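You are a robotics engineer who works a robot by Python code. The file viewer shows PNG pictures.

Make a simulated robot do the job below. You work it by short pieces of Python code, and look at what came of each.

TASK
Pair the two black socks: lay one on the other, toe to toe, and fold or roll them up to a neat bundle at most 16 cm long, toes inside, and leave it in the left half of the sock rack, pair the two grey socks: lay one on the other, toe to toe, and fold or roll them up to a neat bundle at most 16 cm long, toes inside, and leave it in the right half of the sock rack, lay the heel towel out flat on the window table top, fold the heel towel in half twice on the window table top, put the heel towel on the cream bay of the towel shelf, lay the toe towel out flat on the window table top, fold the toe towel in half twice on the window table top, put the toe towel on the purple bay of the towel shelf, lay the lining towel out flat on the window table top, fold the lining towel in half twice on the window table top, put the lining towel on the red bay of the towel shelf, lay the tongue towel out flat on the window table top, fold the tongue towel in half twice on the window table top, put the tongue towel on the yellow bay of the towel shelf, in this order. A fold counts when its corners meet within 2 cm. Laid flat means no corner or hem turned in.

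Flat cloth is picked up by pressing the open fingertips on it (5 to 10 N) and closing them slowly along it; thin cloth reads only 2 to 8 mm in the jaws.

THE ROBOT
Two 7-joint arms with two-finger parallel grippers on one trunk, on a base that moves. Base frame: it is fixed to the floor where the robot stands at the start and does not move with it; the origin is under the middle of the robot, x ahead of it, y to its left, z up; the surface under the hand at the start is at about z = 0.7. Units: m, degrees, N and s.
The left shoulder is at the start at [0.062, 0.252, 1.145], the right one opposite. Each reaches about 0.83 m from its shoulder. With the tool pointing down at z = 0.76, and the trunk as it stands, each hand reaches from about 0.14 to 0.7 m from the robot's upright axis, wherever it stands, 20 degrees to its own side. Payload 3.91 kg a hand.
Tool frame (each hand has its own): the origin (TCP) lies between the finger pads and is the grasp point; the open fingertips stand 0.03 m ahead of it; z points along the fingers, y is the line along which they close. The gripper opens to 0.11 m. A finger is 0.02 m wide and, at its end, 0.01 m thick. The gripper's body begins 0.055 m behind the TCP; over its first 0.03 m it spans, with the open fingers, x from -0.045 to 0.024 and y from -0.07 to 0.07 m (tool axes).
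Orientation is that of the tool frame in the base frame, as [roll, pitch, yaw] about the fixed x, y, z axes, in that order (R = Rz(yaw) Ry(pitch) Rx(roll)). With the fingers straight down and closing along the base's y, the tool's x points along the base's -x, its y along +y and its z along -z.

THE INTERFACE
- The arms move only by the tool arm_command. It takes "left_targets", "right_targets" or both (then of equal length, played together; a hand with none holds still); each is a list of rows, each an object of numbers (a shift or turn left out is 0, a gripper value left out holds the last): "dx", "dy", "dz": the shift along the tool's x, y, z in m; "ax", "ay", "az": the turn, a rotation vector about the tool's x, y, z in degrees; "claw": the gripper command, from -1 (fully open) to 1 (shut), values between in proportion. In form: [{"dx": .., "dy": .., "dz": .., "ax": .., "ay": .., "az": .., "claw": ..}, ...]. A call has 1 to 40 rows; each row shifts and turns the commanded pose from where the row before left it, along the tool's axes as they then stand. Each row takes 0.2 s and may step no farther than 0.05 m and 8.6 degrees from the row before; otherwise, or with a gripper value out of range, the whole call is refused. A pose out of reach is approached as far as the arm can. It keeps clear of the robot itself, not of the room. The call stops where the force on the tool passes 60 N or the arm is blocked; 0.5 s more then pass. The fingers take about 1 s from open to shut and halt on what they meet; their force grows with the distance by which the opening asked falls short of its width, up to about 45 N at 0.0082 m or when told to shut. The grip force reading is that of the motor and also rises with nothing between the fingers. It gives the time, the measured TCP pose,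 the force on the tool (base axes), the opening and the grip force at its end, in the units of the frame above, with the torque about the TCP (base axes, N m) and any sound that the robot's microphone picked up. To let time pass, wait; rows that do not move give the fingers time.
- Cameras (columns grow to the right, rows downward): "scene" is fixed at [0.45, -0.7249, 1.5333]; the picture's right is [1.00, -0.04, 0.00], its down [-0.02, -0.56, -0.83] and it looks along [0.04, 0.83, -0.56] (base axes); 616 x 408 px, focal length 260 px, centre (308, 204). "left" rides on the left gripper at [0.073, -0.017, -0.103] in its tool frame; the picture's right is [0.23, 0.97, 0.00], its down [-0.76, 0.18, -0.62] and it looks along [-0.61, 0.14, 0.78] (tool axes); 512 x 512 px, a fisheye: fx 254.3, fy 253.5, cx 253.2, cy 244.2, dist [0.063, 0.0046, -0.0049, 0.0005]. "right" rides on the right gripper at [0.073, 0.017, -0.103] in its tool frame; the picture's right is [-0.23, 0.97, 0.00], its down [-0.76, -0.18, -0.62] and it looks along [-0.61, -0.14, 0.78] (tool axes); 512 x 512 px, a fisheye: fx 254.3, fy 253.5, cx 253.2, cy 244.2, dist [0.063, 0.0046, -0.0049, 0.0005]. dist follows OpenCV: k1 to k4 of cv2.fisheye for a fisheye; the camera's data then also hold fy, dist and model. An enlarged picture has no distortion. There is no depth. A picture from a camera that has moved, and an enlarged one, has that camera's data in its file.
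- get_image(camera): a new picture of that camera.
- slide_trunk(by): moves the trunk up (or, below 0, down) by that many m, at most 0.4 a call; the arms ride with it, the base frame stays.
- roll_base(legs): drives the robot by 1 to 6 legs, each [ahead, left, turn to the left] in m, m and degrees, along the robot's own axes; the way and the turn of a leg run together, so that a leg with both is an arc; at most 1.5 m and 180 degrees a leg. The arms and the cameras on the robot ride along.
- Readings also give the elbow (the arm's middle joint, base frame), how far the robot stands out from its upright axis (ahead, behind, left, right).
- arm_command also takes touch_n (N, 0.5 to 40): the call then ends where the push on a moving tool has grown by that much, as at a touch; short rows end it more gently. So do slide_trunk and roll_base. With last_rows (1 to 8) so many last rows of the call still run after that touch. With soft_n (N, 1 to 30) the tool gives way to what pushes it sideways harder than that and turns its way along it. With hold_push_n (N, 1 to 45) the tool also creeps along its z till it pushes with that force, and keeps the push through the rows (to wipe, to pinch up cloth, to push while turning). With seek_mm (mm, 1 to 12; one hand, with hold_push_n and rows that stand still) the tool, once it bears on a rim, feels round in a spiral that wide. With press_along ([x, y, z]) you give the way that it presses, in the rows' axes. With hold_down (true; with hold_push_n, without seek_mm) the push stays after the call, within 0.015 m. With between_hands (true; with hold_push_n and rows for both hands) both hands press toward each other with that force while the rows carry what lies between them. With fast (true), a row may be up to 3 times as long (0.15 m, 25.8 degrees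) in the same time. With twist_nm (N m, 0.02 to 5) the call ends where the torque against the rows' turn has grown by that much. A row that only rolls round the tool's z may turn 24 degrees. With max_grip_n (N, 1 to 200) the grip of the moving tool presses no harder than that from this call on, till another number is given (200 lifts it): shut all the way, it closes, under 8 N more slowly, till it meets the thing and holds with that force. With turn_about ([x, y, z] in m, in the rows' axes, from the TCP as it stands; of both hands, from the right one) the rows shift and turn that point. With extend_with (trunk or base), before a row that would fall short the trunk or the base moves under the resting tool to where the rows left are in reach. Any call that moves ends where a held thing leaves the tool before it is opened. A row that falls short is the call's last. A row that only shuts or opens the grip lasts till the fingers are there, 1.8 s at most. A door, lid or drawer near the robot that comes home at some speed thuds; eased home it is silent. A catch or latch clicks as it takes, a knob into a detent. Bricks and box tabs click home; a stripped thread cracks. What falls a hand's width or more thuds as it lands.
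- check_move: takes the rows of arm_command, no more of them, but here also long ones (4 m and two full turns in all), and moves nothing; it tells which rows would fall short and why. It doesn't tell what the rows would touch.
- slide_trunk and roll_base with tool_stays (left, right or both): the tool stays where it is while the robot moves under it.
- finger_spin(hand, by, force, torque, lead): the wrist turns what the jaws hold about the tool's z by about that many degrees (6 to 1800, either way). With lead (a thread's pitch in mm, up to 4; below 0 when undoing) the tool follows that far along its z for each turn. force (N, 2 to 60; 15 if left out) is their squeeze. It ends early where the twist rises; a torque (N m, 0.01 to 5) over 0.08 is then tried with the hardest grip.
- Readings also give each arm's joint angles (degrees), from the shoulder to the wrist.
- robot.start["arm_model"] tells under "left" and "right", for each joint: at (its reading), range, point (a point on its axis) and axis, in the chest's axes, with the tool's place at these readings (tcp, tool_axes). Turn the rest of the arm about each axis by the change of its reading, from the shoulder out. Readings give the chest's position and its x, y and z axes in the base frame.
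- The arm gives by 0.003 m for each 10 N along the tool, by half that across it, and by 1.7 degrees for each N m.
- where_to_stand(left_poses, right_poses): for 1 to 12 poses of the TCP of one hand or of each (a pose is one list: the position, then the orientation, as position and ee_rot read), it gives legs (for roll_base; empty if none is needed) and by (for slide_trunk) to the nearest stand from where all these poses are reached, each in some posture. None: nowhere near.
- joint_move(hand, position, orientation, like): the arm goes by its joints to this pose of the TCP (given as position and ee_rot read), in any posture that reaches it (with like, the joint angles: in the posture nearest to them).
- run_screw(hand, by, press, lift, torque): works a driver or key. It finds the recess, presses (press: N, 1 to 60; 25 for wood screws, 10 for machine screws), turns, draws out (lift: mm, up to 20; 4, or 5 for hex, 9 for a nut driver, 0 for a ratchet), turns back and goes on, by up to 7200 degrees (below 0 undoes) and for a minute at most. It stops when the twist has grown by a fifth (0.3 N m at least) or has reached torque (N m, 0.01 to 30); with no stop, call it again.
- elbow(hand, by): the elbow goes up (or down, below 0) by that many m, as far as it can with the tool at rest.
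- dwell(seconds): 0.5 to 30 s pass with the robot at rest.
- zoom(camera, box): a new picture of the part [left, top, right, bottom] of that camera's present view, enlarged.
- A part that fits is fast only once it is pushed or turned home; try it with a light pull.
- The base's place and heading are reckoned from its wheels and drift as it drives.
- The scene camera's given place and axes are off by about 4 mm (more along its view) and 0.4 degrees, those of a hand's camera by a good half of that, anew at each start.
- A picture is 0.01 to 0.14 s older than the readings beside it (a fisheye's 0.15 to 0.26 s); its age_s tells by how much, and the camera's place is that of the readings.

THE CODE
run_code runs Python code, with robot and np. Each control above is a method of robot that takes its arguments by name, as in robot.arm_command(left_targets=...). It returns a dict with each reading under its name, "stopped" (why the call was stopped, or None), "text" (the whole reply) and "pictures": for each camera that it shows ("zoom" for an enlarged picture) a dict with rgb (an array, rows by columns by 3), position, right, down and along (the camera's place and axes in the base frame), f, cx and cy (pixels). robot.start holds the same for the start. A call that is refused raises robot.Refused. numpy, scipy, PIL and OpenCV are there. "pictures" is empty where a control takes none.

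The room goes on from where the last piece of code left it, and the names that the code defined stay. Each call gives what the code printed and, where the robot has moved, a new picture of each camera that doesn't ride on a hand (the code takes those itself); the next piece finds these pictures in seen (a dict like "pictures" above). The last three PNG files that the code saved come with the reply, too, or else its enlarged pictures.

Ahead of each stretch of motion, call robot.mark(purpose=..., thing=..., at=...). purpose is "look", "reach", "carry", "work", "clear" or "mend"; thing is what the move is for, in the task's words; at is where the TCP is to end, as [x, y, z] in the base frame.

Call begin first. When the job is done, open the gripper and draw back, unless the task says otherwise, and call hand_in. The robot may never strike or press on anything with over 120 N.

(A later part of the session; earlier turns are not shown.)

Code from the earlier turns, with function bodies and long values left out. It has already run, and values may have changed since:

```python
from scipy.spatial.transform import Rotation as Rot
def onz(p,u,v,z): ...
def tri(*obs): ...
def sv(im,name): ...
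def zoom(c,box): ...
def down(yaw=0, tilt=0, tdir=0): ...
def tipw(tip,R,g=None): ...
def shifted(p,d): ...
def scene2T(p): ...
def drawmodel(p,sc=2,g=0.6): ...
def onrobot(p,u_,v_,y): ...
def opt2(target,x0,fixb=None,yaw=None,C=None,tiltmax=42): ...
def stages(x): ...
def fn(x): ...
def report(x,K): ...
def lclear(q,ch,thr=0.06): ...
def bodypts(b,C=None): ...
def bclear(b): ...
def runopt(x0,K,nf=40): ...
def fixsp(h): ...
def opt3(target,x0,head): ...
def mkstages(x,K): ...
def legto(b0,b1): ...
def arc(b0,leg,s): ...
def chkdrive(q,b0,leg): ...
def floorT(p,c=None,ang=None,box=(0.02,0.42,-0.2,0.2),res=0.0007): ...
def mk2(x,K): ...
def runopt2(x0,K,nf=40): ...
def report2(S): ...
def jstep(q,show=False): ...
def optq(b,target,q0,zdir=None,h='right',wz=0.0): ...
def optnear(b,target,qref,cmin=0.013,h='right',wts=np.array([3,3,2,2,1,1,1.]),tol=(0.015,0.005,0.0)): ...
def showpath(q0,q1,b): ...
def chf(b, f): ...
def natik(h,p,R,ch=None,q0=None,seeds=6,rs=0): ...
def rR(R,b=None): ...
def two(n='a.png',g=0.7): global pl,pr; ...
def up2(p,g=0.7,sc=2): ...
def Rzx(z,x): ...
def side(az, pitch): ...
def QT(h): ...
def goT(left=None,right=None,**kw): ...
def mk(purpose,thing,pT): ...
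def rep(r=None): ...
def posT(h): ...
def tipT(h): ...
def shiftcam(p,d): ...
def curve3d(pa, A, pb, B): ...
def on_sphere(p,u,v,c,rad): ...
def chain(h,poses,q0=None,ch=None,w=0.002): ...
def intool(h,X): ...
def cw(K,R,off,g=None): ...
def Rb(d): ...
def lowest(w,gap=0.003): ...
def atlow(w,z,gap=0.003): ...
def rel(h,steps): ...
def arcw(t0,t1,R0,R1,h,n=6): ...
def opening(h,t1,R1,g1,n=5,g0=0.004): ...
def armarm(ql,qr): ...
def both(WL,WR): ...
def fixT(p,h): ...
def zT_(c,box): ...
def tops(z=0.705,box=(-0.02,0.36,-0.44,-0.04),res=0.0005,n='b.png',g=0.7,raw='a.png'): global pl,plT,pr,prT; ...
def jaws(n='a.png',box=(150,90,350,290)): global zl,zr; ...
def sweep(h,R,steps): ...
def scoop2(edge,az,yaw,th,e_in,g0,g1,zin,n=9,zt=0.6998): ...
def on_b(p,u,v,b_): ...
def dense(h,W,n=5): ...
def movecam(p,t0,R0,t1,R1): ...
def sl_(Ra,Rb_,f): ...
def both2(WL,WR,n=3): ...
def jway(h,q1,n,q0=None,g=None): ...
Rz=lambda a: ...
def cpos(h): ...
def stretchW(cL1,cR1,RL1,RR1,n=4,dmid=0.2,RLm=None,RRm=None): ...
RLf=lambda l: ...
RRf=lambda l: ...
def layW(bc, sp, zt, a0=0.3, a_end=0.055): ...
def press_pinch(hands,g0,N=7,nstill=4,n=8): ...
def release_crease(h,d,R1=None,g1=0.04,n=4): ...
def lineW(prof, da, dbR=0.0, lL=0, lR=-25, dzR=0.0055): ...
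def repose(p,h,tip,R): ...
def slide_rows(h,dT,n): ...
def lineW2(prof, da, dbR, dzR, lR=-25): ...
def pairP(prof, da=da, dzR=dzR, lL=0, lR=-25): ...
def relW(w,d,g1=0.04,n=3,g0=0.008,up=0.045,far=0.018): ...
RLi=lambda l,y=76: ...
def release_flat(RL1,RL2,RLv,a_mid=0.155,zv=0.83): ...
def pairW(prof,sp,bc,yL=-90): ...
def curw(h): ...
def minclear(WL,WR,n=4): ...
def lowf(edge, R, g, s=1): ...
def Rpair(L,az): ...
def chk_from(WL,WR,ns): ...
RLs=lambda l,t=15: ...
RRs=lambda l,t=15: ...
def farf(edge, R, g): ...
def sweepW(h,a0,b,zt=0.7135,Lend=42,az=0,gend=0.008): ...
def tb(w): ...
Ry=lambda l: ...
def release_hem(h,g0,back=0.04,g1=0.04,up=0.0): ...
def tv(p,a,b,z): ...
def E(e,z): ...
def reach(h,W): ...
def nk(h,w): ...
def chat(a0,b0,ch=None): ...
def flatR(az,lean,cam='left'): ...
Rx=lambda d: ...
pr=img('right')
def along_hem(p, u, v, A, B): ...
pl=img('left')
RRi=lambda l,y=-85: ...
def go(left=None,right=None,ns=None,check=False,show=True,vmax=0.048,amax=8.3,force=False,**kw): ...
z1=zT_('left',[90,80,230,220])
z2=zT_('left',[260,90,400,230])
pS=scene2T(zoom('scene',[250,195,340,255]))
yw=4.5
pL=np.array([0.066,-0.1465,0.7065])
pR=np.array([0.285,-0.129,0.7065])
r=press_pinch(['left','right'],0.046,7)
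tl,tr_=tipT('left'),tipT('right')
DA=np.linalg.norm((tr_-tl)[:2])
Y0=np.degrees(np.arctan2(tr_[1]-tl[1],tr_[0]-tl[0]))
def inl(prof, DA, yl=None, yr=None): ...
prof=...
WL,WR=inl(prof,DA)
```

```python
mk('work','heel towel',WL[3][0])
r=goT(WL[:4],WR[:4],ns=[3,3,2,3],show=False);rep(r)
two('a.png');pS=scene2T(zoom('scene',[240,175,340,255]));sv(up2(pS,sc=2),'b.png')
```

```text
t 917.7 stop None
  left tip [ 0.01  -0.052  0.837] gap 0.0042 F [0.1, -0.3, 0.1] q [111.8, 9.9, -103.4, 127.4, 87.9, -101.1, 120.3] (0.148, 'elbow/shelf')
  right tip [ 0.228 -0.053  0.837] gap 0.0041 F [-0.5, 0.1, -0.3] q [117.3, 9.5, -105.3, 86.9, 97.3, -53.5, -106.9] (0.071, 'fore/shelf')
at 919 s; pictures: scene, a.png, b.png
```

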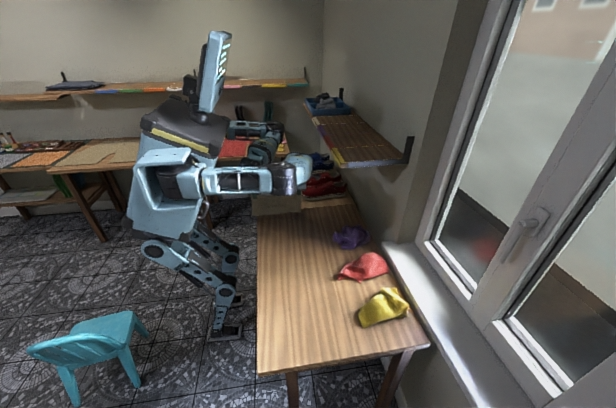

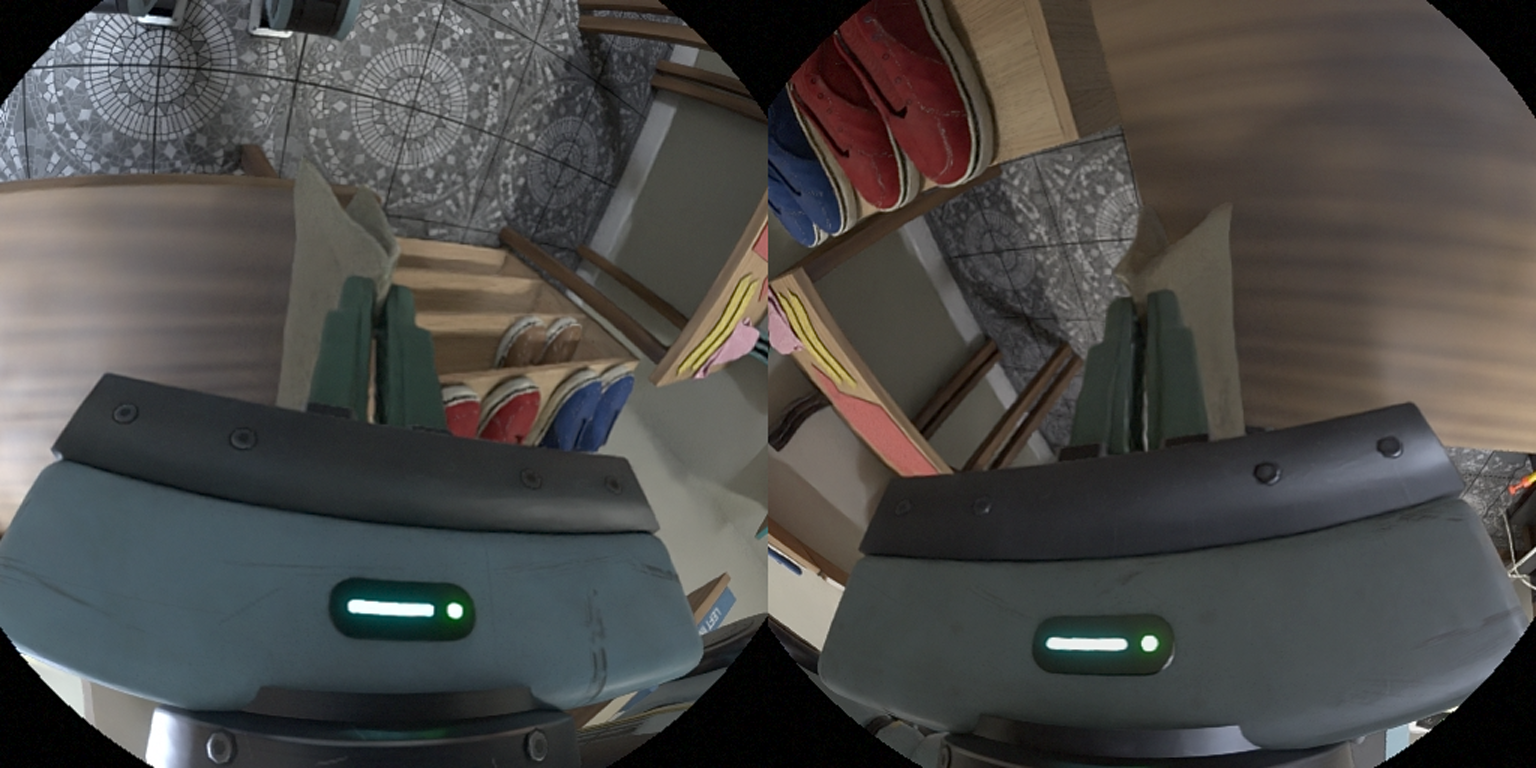

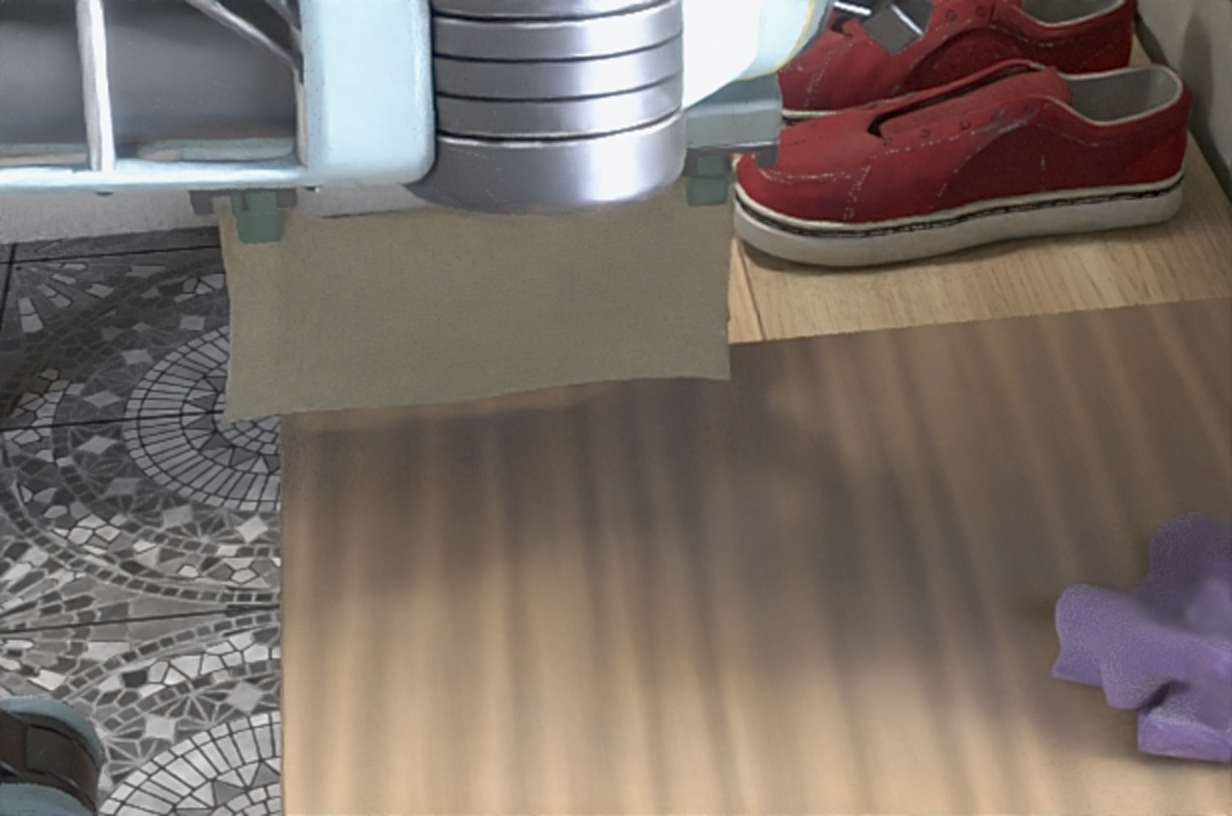

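```python
plT=fixT(pl,'left');prT=fixT(pr,'right')
print(tri((plT,303/1.5,158/1.5),(pS,225/2,418/2)),tri((prT,462/1.5,202/1.5),(pS,729/2,378/2)))
for z in(0.72,0.73): print(z,onz(plT,303/1.5,158/1.5,z).round(3),onz(plT,362/1.5,185/1.5,z).round(3),onz(prT,462/1.5,202/1.5,z).round(3),onz(prT,377/1.5,205/1.5,z).round(3))
jaws('a.png',box=(170,80,330,240))
```

```text
(array([-0.0258, -0.062 ,  0.725 ]), [0.0024, 0.0024]) (array([ 0.2327, -0.0642,  0.7199]), [0.0017, 0.0017])
0.72 [-0.023 -0.06   0.72 ] [-0.01  -0.018  0.72 ] [ 0.234 -0.065  0.72 ] [ 0.238 -0.008  0.72 ]
0.73 [-0.024 -0.062  0.73 ] [-0.012 -0.023  0.73 ] [ 0.237 -0.067  0.73 ] [ 0.24  -0.013  0.73 ]
at 920 s; pictures: a.png
```

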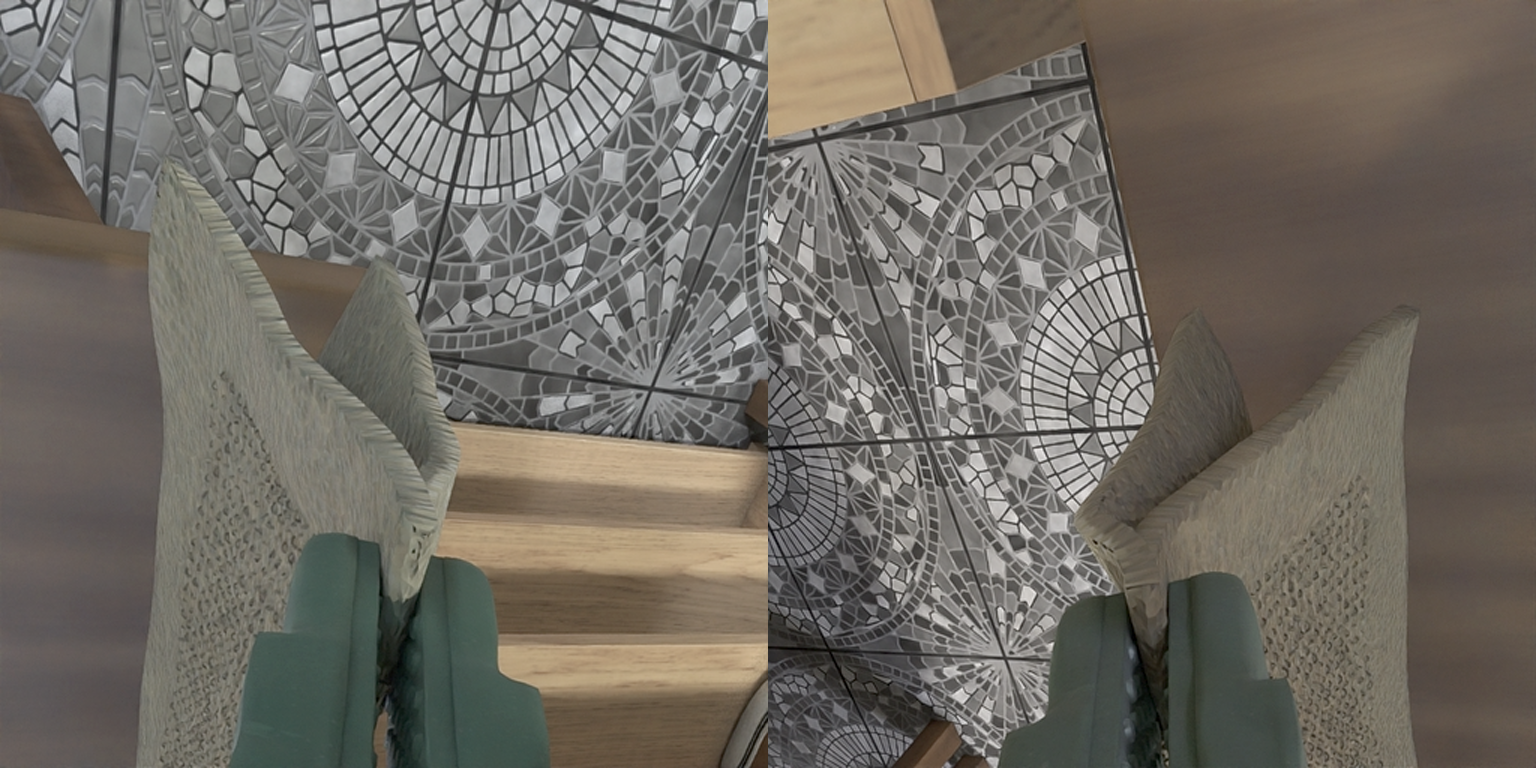

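```python
prof=[(0.005,-0.058,0.825,0,25),(0.001,-0.085,0.806,0,27),(-0.002,-0.135,0.772,0,28),(-0.002,-0.169,0.735,0,28),(-0.002,-0.178,0.716,0,28)]
WL,WR=inl(prof,DA);minclear(WL,WR)
mk('work','heel towel',WL[-1][0])
r=goT(WL,WR,ns=[1,1,3,3,2],show=False);rep(r)
tops(0.708,(-0.06,0.30,-0.30,0.04),0.00045)
```

```text
armarm (0.077, 'fore', 'fore', 0) L (0.031, 'finger/top', 19) R (0.031, 'finger/top', 19) err 0
t 922.9 stop None
  left tip [-0.003 -0.179  0.717] gap 0.0042 F [-0.5, -0.3, 0.1] q [98.5, -17.3, -115.4, 89.2, 83.0, -96.8, 113.3] (0.033, 'finger/top')
  right tip [ 0.217 -0.179  0.716] gap 0.0041 F [-0.5, -0.4, 2.3] q [104.1, 28.8, -110.8, 92.6, 92.0, -38.8, -121.9] (0.032, 'finger/top')
at 923 s; pictures: scene, b.png, a.png
```

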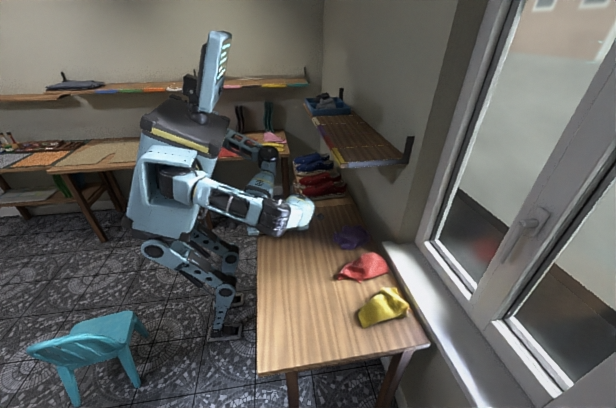

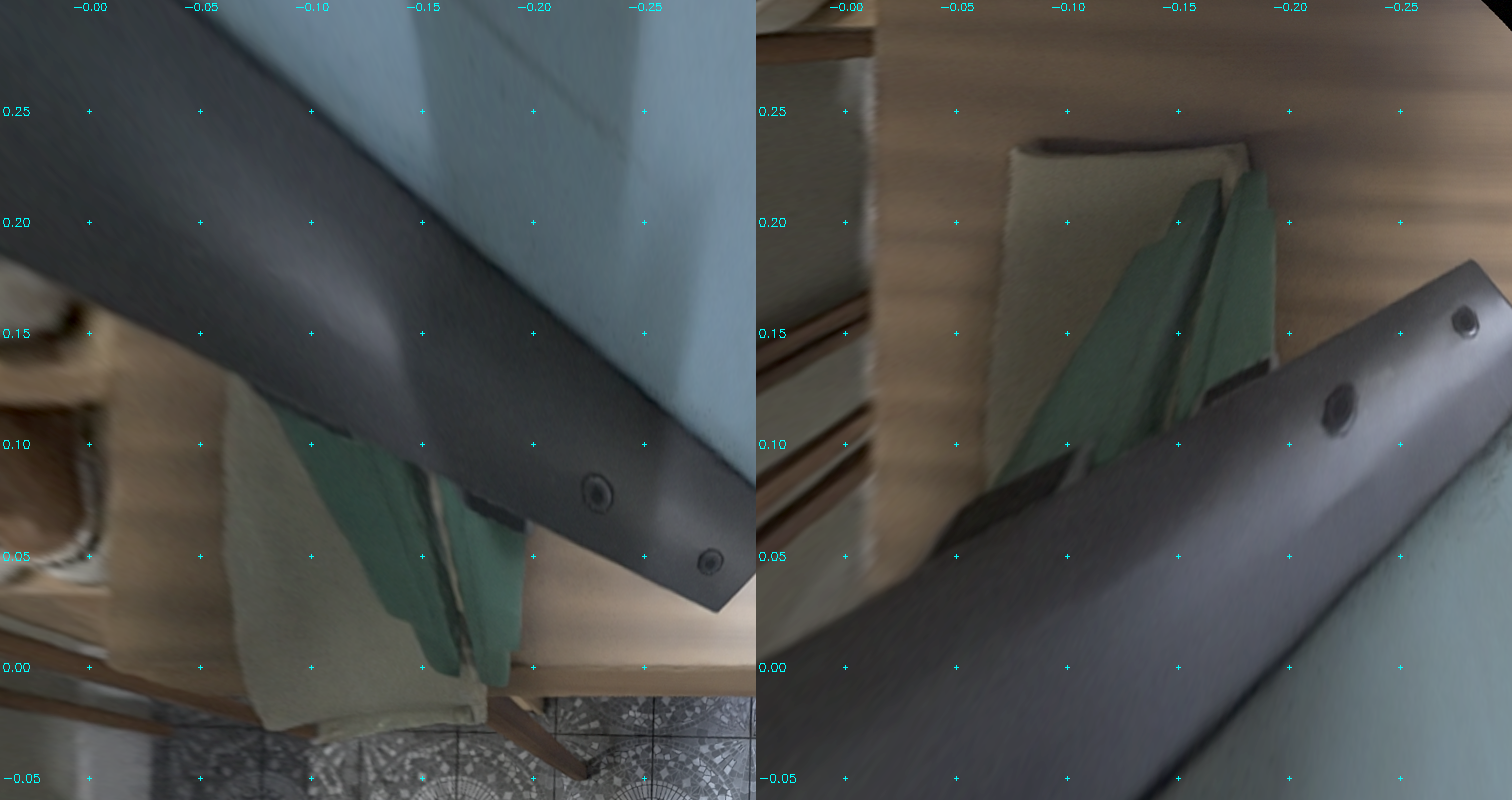

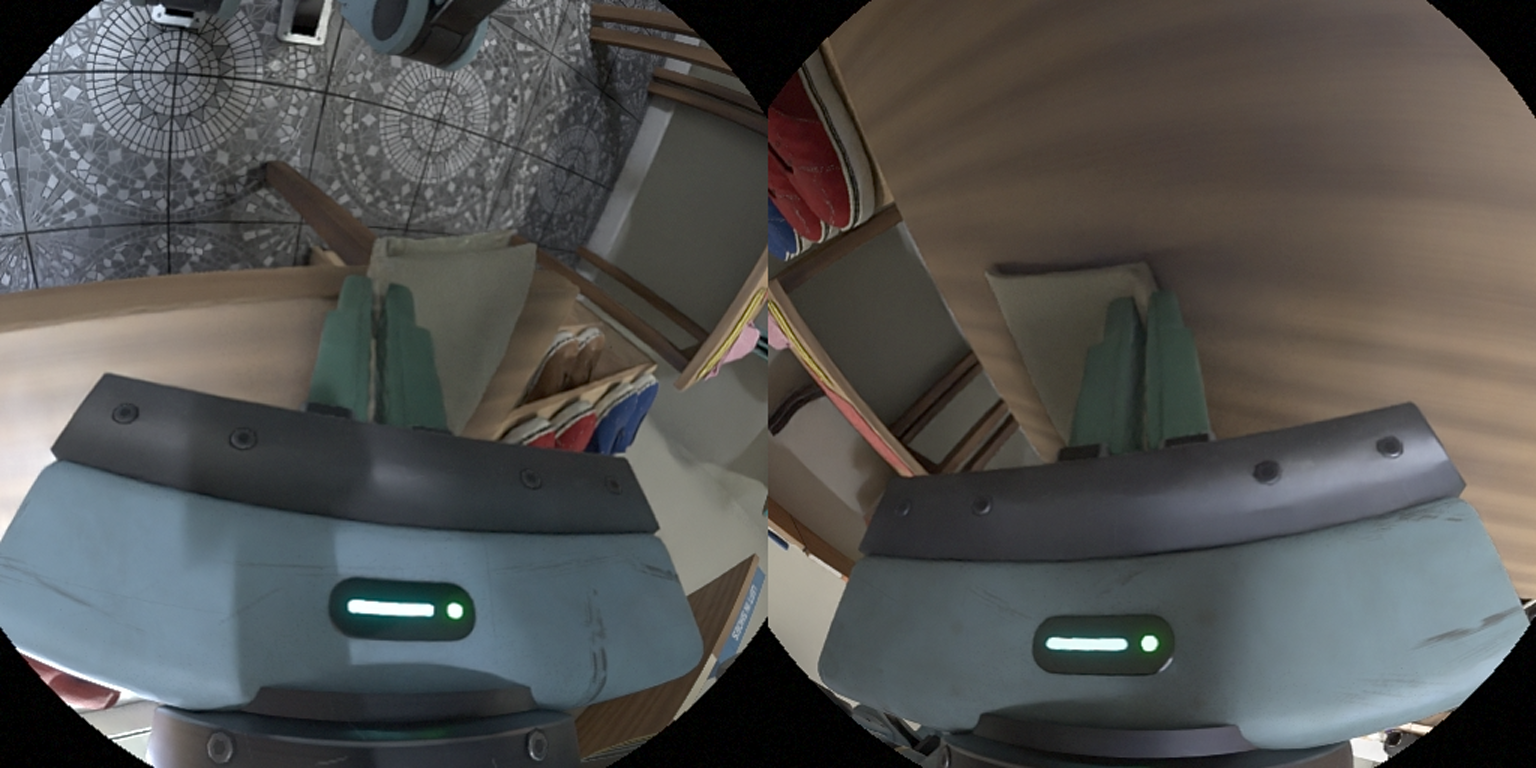

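```python
z1=zT_('left',[235,110,375,250]);z2=zT_('right',[135,130,275,270]);sv(np.hstack([up2(z1,sc=1.5,g=0.6),up2(z2,sc=1.5,g=0.6)]),'a.png')
pS=scene2T(zoom('scene',[240,195,330,255]));sv(up2(pS,sc=2),'b.png')
```

```text
at 923 s; pictures: a.png, b.png
```

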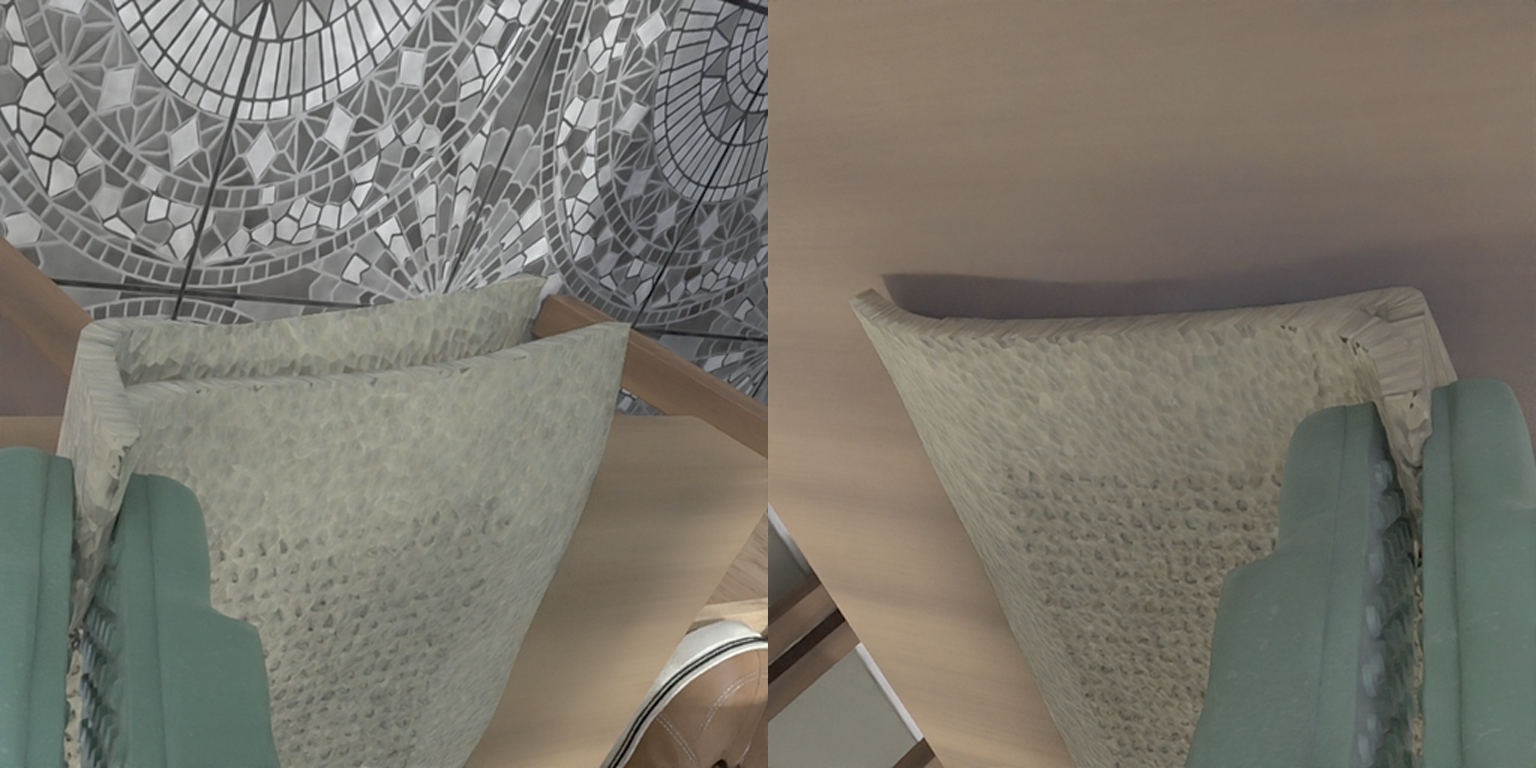

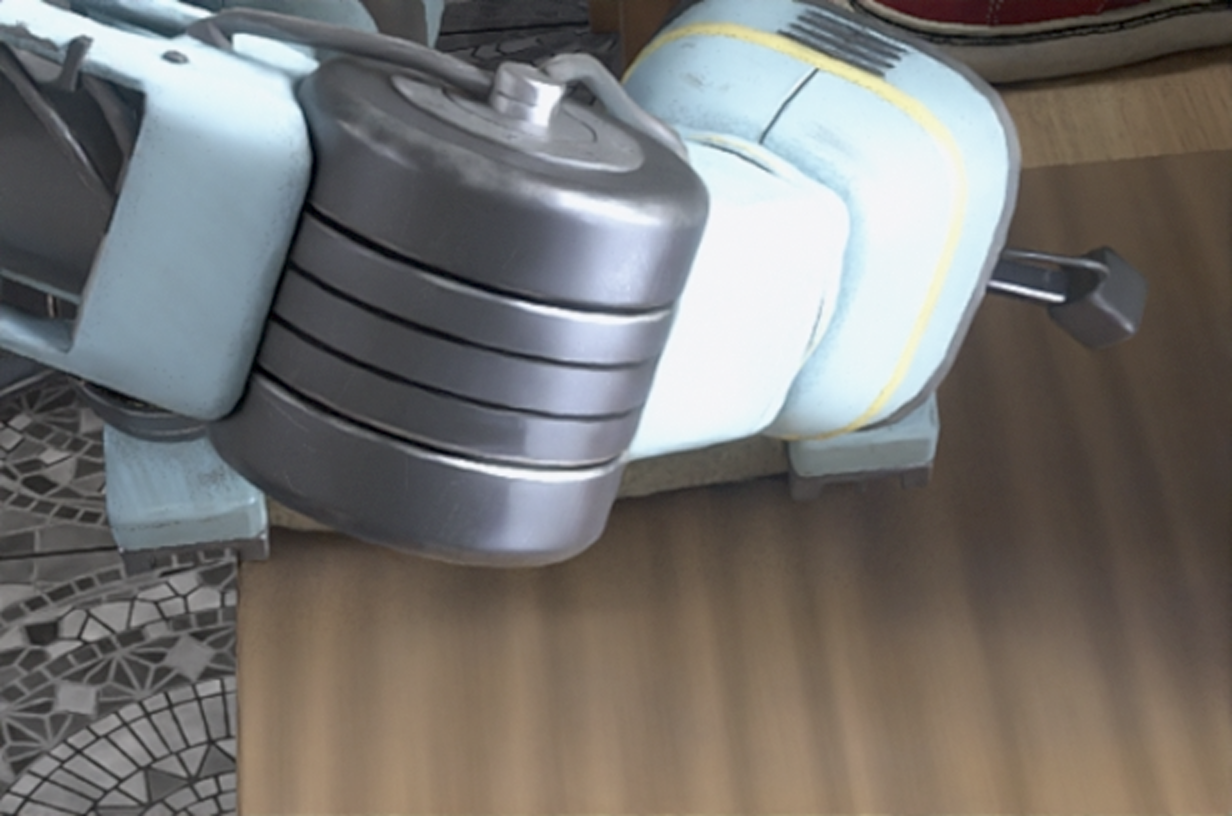

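```python
for z in(0.69,0.695,0.70,0.705,0.71,0.715): print(z,onz(z1,545/1.5,278/1.5,z).round(3),onz(z1,629/1.5,325/1.5,z).round(3),onz(z2,(862-768)/1.5,292/1.5,z).round(3),onz(z2,(885-768)/1.5,275/1.5,z).round(3))
print(z1['position'],z2['position'])
print(onz(z1,700/1.5,418/1.5,0.7005),onz(z1,30/1.5,450/1.5,0.7005))
```

```text
0.69 [-0.028 -0.08   0.69 ] [-0.021 -0.053  0.69 ] [ 0.226 -0.052  0.69 ] [ 0.229 -0.06   0.69 ]
0.695 [-0.03  -0.086  0.695] [-0.023 -0.06   0.695] [ 0.228 -0.059  0.695] [ 0.231 -0.068  0.695]
0.7 [-0.031 -0.093  0.7  ] [-0.025 -0.067  0.7  ] [ 0.231 -0.067  0.7  ] [ 0.234 -0.075  0.7  ]
0.705 [-0.033 -0.099  0.705] [-0.026 -0.074  0.705] [ 0.233 -0.075  0.705] [ 0.236 -0.083  0.705]
0.71 [-0.034 -0.105  0.71 ] [-0.028 -0.082  0.71 ] [ 0.236 -0.083  0.71 ] [ 0.239 -0.09   0.71 ]
0.715 [-0.036 -0.111  0.715] [-0.03  -0.089  0.715] [ 0.238 -0.09   0.715] [ 0.241 -0.098  0.715]
[-0.0735732  -0.25462873  0.82943381] [ 0.29181766 -0.25655872  0.8221659 ]
[-0.00751821 -0.03322829  0.7005    ] [-0.00387788 -0.17740557  0.7005    ]
at 923 s; pictures: none, as the robot has not moved
```

```python
WL=relW(curw('left'),(0,-1,0));WR=relW(curw('right'),(0,-1,0))
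WL+=[tipw((0.02,-0.15,0.785),Rb(8)*Rot.from_euler('x',10,degrees=True)*down(-35)),tipw((0.035,-0.09,0.785),Rb(18)*down(-75,12,-90),0.045)]
WR+=[tipw((0.17,-0.225,0.79),Rb(6)*Rot.from_euler('x',22,degrees=True)*down(145)),tipw((0.11,-0.225,0.79),Rb(16)*down(105,15,90),0.045)]
minclear(WL,WR)
mk('clear','heel towel',WL[-1][0])
r=goT(WL,WR,ns=[1,1,1,2,4,5],show=False);rep(r)
tops(0.707,(-0.06,0.30,-0.30,0.04),0.00045)
```

```text
armarm (0.078, 'fore', 'fore', 1) L (0.032, 'finger/top', 0) R (0.031, 'finger/top', 0) err 0
t 927.0 stop None
  left tip [ 0.034 -0.088  0.785] gap 0.0454 F [0.8, 0.5, 0.1] q [114.0, 19.1, -122.6, 141.2, 38.3, -74.8, 58.1] (0.107, 'finger/top')
  right tip [ 0.112 -0.223  0.791] gap 0.0453 F [0.5, 0.0, 0.1] q [105.6, 40.0, -107.5, 133.6, 47.3, -66.0, -4.8] (0.111, 'finger/top')
at 927 s; pictures: scene, b.png, a.png
```

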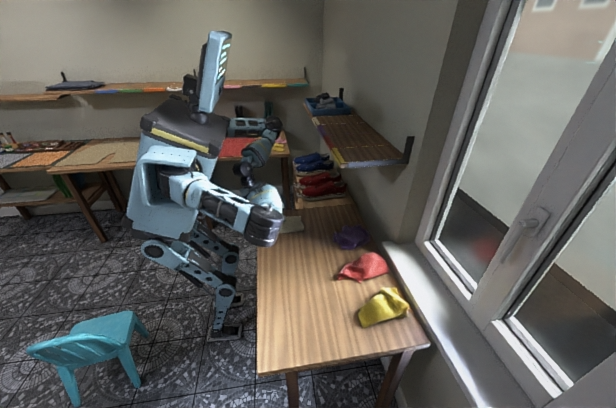

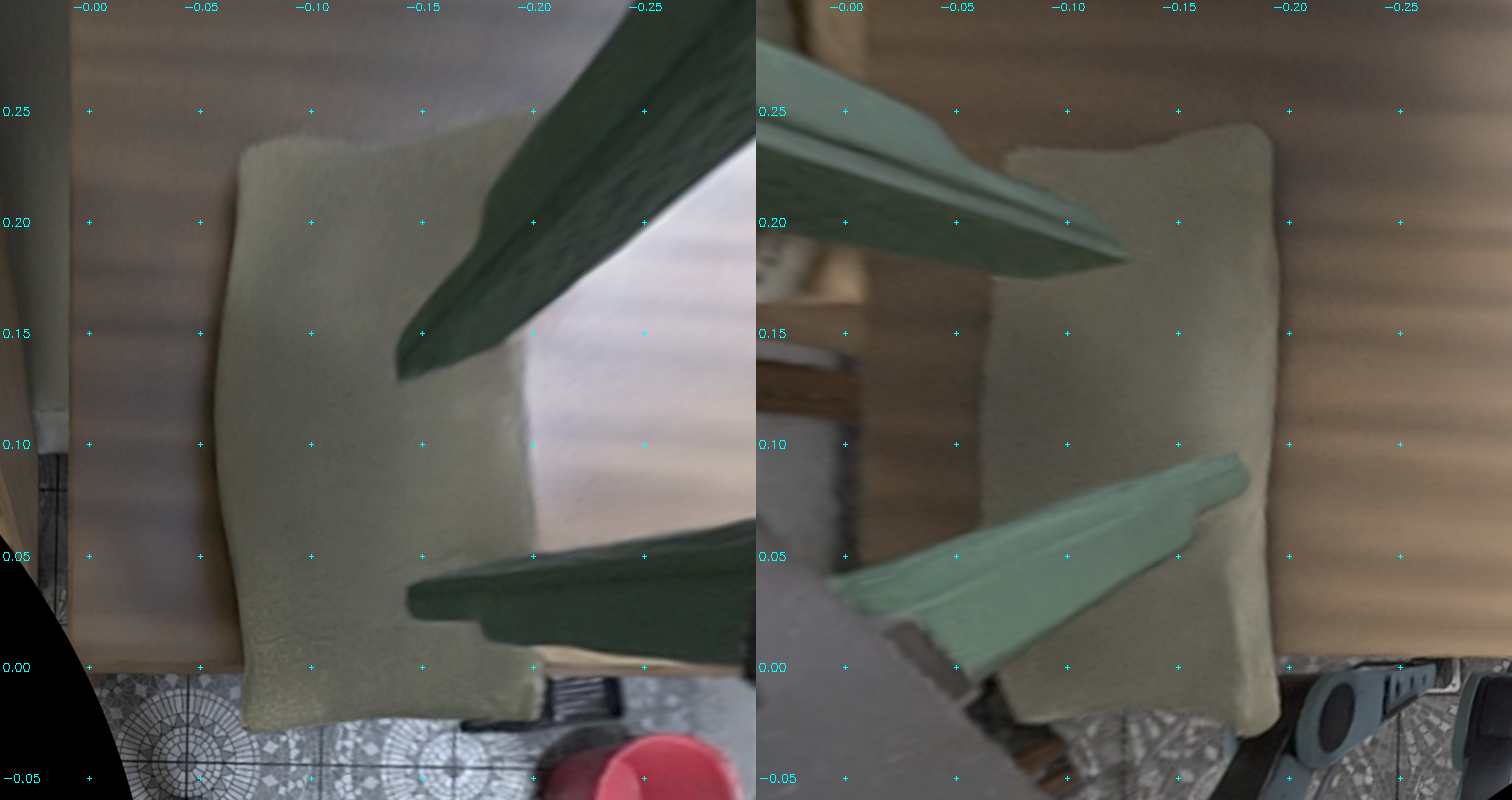

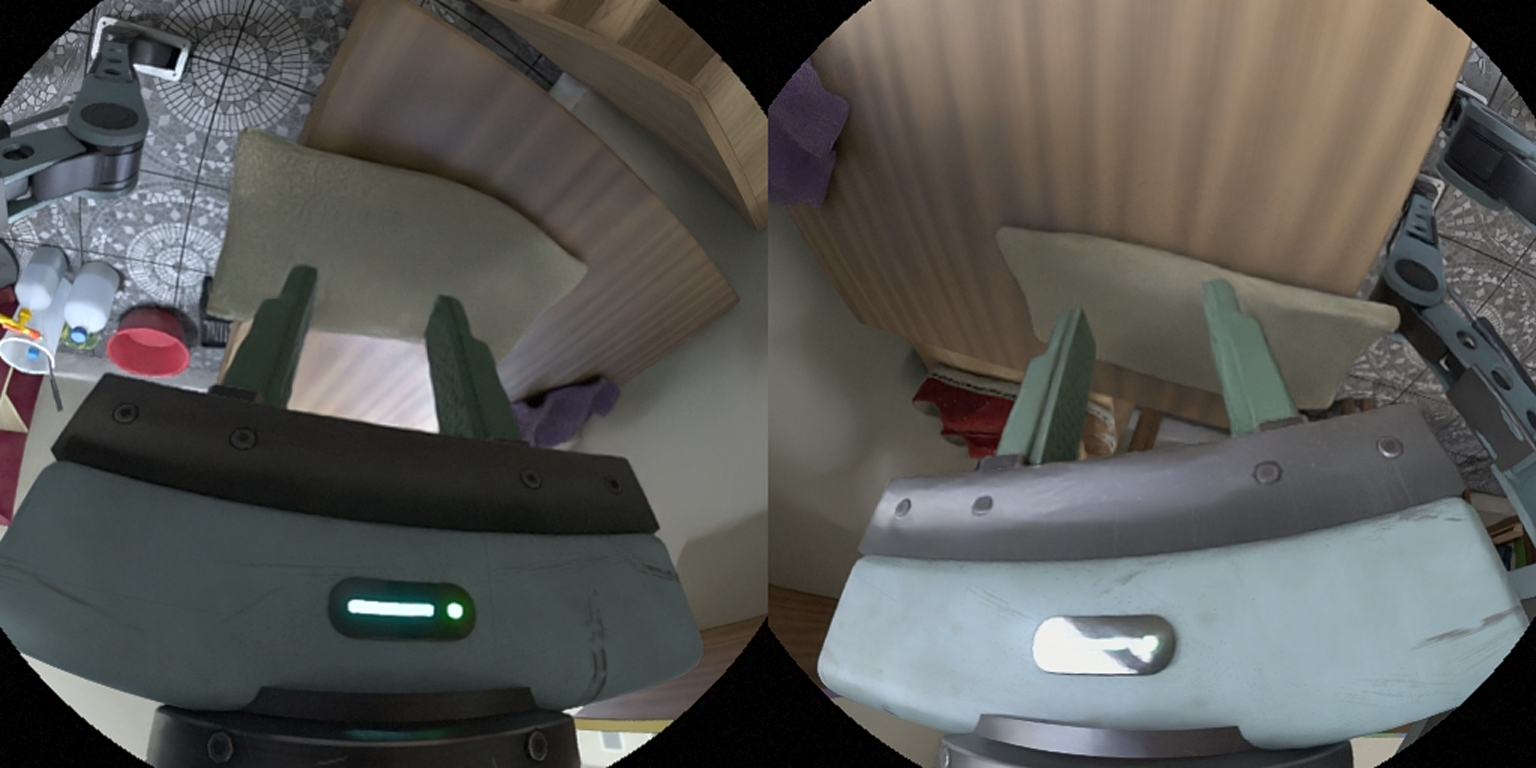

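```python
z1=zT_('left',[125,70,245,190]);z2=zT_('left',[320,120,420,220]);sv(np.hstack([up2(z1,sc=1.5,g=0.55),up2(z2,sc=1.5,g=0.55)]),'a.png')
z3=zT_('right',[335,185,435,285]);pS=scene2T(zoom('scene',[265,200,325,240]));sv(np.hstack([up2(z3,sc=1.5,g=0.55)[:612],up2(pS,sc=1.5)]),'b.png')
```

```text
at 927 s; pictures: a.png, b.png
```

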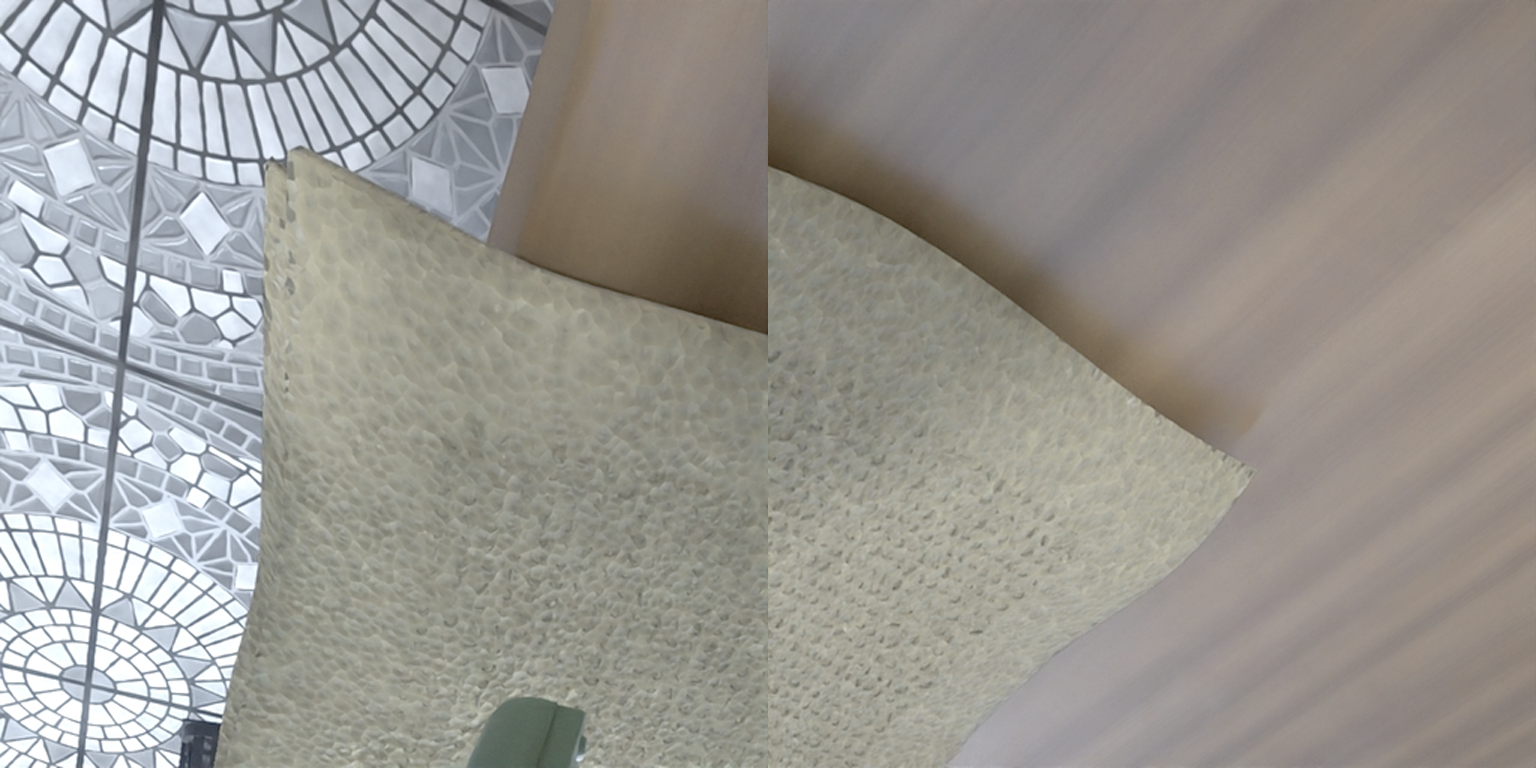

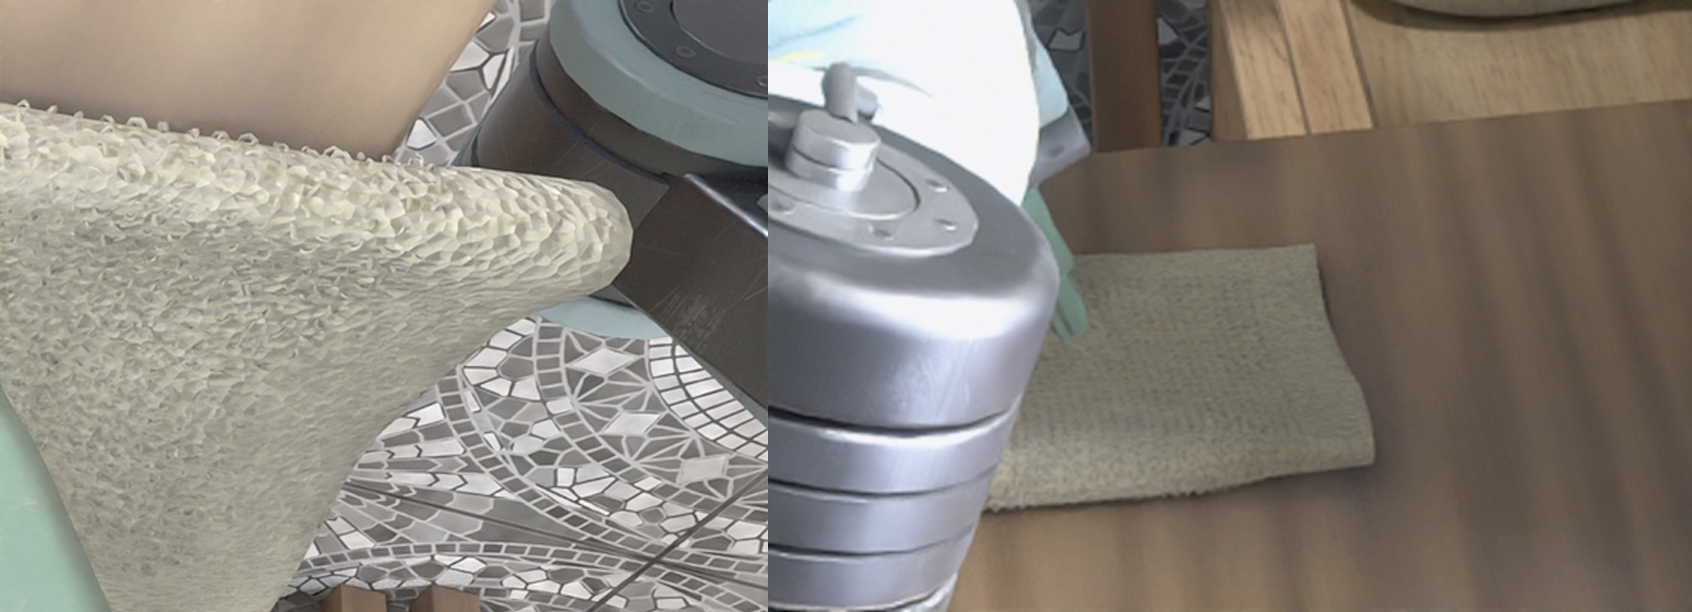

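```python
print('near open',tri((z1,298/1.5,150/1.5),(prT,(1330-768)/1.5,408/1.5)))
print('near crease',tri((z3,630/1.5,245/1.5),(plT,208/1.5,300/1.5)))
print('far open',tri((z2,(1252-768)/1.5,472/1.5),(pS,(1312-768)/1.5,244/1.5)))
print('far crease',tri((prT,(1000-768)/1.5,235/1.5),(pS,(1374-768)/1.5,450/1.5)))
bL,bR=-0.087,-0.172
def grabW(h,b,ae,z0=0.678,z1=0.701,lean=42,g=0.075):
    R=RLs(lean) if h=='left' else RRs(lean);s=1 if R.apply([0,1,0])[2]<0 else -1
    pre=[lowf((ae-0.026,b,z0+0.035),R,g,s),lowf((ae-0.016,b,z0+0.006),R,g,s),lowf((ae,b,z0),R,g,s)]
    cl=[lowf((ae,b,z0+(z1-z0)*f),R,gg,s) for f,gg in((0.5,g-0.012),(0.9,g-0.026),(1,0.034),(1,0.02),(1,0.008))]
    w=cl[-1];cl.append((w[0],w[1],0.0))
    return pre,cl
preL,clL=grabW('left',bL,-0.011);preR,clR=grabW('right',bR,-0.011)
both2(preL+clL,preR+clR,n=1)
```

```text
near open (array([-0.0285, -0.0718,  0.7016]), [0.0021, 0.0021])
near crease (array([-0.0262, -0.1879,  0.7094]), [0.0027, 0.0027])
far open (array([ 0.2284, -0.0704,  0.7048]), [0.0044, 0.0044])
far crease (array([ 0.2308, -0.1932,  0.7125]), [0.0044, 0.0044])
0.0 0.0 (0.046, 'body', 'body') [  99   -1 -145  139    5 -107   63] (0.062, 'finger/top') [  74   22 -122  138  -15 -102   24] (0.062, 'finger/top')
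0.0 0.0 (0.046, 'body', 'body') [  97    0 -147  134    2 -103   62] (0.036, 'finger/top') [  74   22 -123  132  -16  -97   25] (0.035, 'finger/top')
0.0 0.0 (0.045, 'body', 'body') [  98    2 -147  132    2  -99   62] (0.019, 'finger/top') [  75   23 -122  131  -14  -93   26] (0.019, 'finger/top')
0.0 0.0 (0.045, 'body', 'body') [  98    2 -146  133    2 -100   61] (0.027, 'finger/top') [  75   23 -122  132  -14  -95   25] (0.028, 'finger/top')
0.0 0.0 (0.046, 'body', 'body') [  98    1 -146  134    2 -102   61] (0.035, 'finger/top') [  75   23 -123  133  -15  -96   25] (0.034, 'finger/top')
0.0 0.0 (0.046, 'body', 'body') [  97    1 -146  134    2 -103   61] (0.037, 'finger/top') [  74   22 -123  133  -16  -97   25] (0.037, 'finger/top')
0.0 0.0 (0.045, 'body', 'body') [  96    0 -147  133    1 -103   62] (0.039, 'finger/top') [  74   22 -124  132  -16  -97   26] (0.039, 'finger/top')
0.0 0.0 (0.046, 'body', 'body') [  94    1 -147  133    0 -104   61] (0.038, 'finger/top') [  73   22 -124  132  -17  -97   26] (0.038, 'finger/top')
0.0 0.0 (0.046, 'body', 'body') [  94    1 -147  133    0 -104   61] (0.039, 'finger/top') [  73   22 -124  132  -17  -97   26] (0.038, 'finger/top')
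at 927 s; pictures: none, as the robot has not moved
```

```python
def grabW(h,b,ae,z0=0.668,z1=0.701,lean=42,g=0.09):
    R=RLs(lean) if h=='left' else RRs(lean);s=1 if R.apply([0,1,0])[2]<0 else -1
    pre=[lowf((ae-0.032,b,z0+0.04),R,g,s),lowf((ae-0.02,b,z0+0.008),R,g,s),lowf((ae,b,z0),R,g,s)]
    cl=[lowf((ae,b,z0+(z1-z0)*f),R,gg,s) for f,gg in((0.4,g-0.016),(0.75,g-0.032),(0.95,g-0.048),(1,0.028),(1,0.016),(1,0.006))]
    w=cl[-1];cl.append((w[0],w[1],0.0))
    return pre,cl
preL,clL=grabW('left',bL,-0.011);preR,clR=grabW('right',bR,-0.011)
WL=[tipw((0.0,bL,0.765),Rb(32)*down(-85,14,-90),0.09)]+preL;WR=[tipw((0.02,bR-0.015,0.768),Rb(32)*down(95,15,90),0.09)]+preR
minclear(WL,WR);goT(WL+clL,WR+clR,ns=[4,3,2,2]+[1]*7,check=True)
```

```text
armarm (0.045, 'body', 'body', 7) L (0.011, 'finger/top', 15) R (0.012, 'finger/top', 15) err 0.17
[4, 3, 2, 2, 1, 1, 1, 1, 1, 1, 1] left hand would fall short: row 3 (row 3: joint 4 at its end (1 is at the shoulder); short by 0.012 m and 5.0 degrees; another posture of the arm reaches the last pose; with extend_with the robot looks for a place from which the rows are in reach)
right hand would fall short: row 4 (row 4: joint 4 at its end (1 is at the shoulder); short by 0.02 m and 4.0 degrees; another posture of the arm reaches the last pose; with extend_with the robot looks for a place from which the rows are in reach)
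at 927 s; pictures: scene
```

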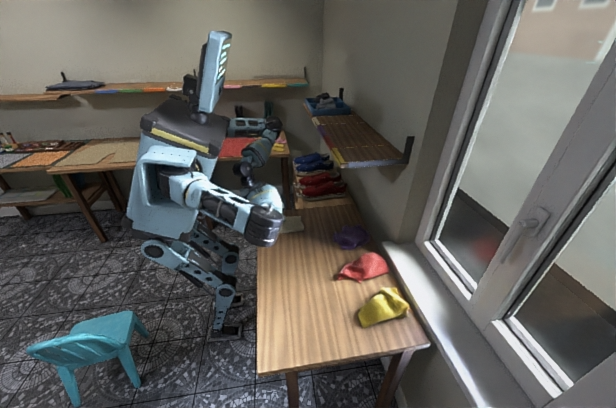

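```python
WL=[tipw((0.004,bL,0.748),Rb(22)*down(-85,14,-90),0.09),lowf((-0.042,bL,0.700),RLs(34),0.09,-1)]+preL[1:]
WR=[tipw((0.022,bR-0.015,0.752),Rb(22)*down(95,15,90),0.09),lowf((-0.042,bR,0.700),RRs(34),0.09,1)]+preR[1:]
print(RLs(34).apply([0,1,0]),RRs(34).apply([0,1,0]))
minclear(WL,WR);goT(WL+clL,WR+clR,ns=[4,3,2,2]+[1]*7,check=True)
```

```text
[8.29037573e-01 2.35922393e-16 5.59192903e-01] [-8.29037573e-01  1.94289029e-16 -5.59192903e-01]
armarm (0.045, 'body', 'body', 7) L (0.012, 'finger/top', 15) R (0.012, 'finger/top', 15) err 0
[4, 3, 2, 2, 1, 1, 1, 1, 1, 1, 1] every row is in reach
at 927 s; pictures: scene
```

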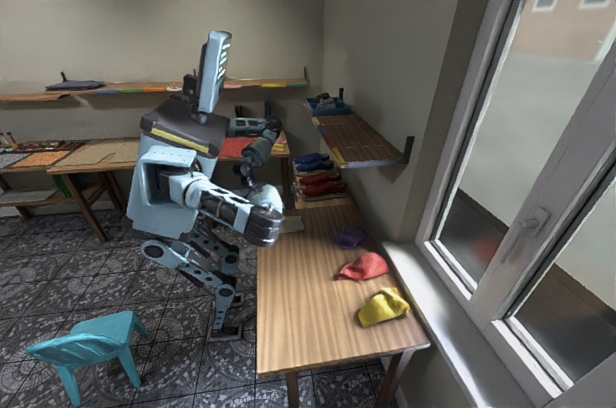

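```python
mk('reach','heel towel',WL[-1][0])
r=goT(WL,WR,ns=[4,3,2,2],show=False);rep(r)
two('a.png');plT=fixT(pl,'left');prT=fixT(pr,'right')
jaws('b.png',box=(130,90,390,350))
```

```text
t 929.7 stop None
  left tip [ 0.024 -0.087  0.697] gap 0.0899 F [-0.2, 0.1, -0.4] q [87.7, 15.9, -135.0, 130.4, -7.4, -96.1, 42.2] (0.01, 'finger/top')
  right tip [ 0.021 -0.173  0.699] gap 0.0901 F [0.2, 0.6, 1.2] q [76.7, 23.7, -123.2, 130.2, -13.6, -91.9, 26.7] (0.013, 'finger/top')
at 930 s; pictures: scene, a.png, b.png
```

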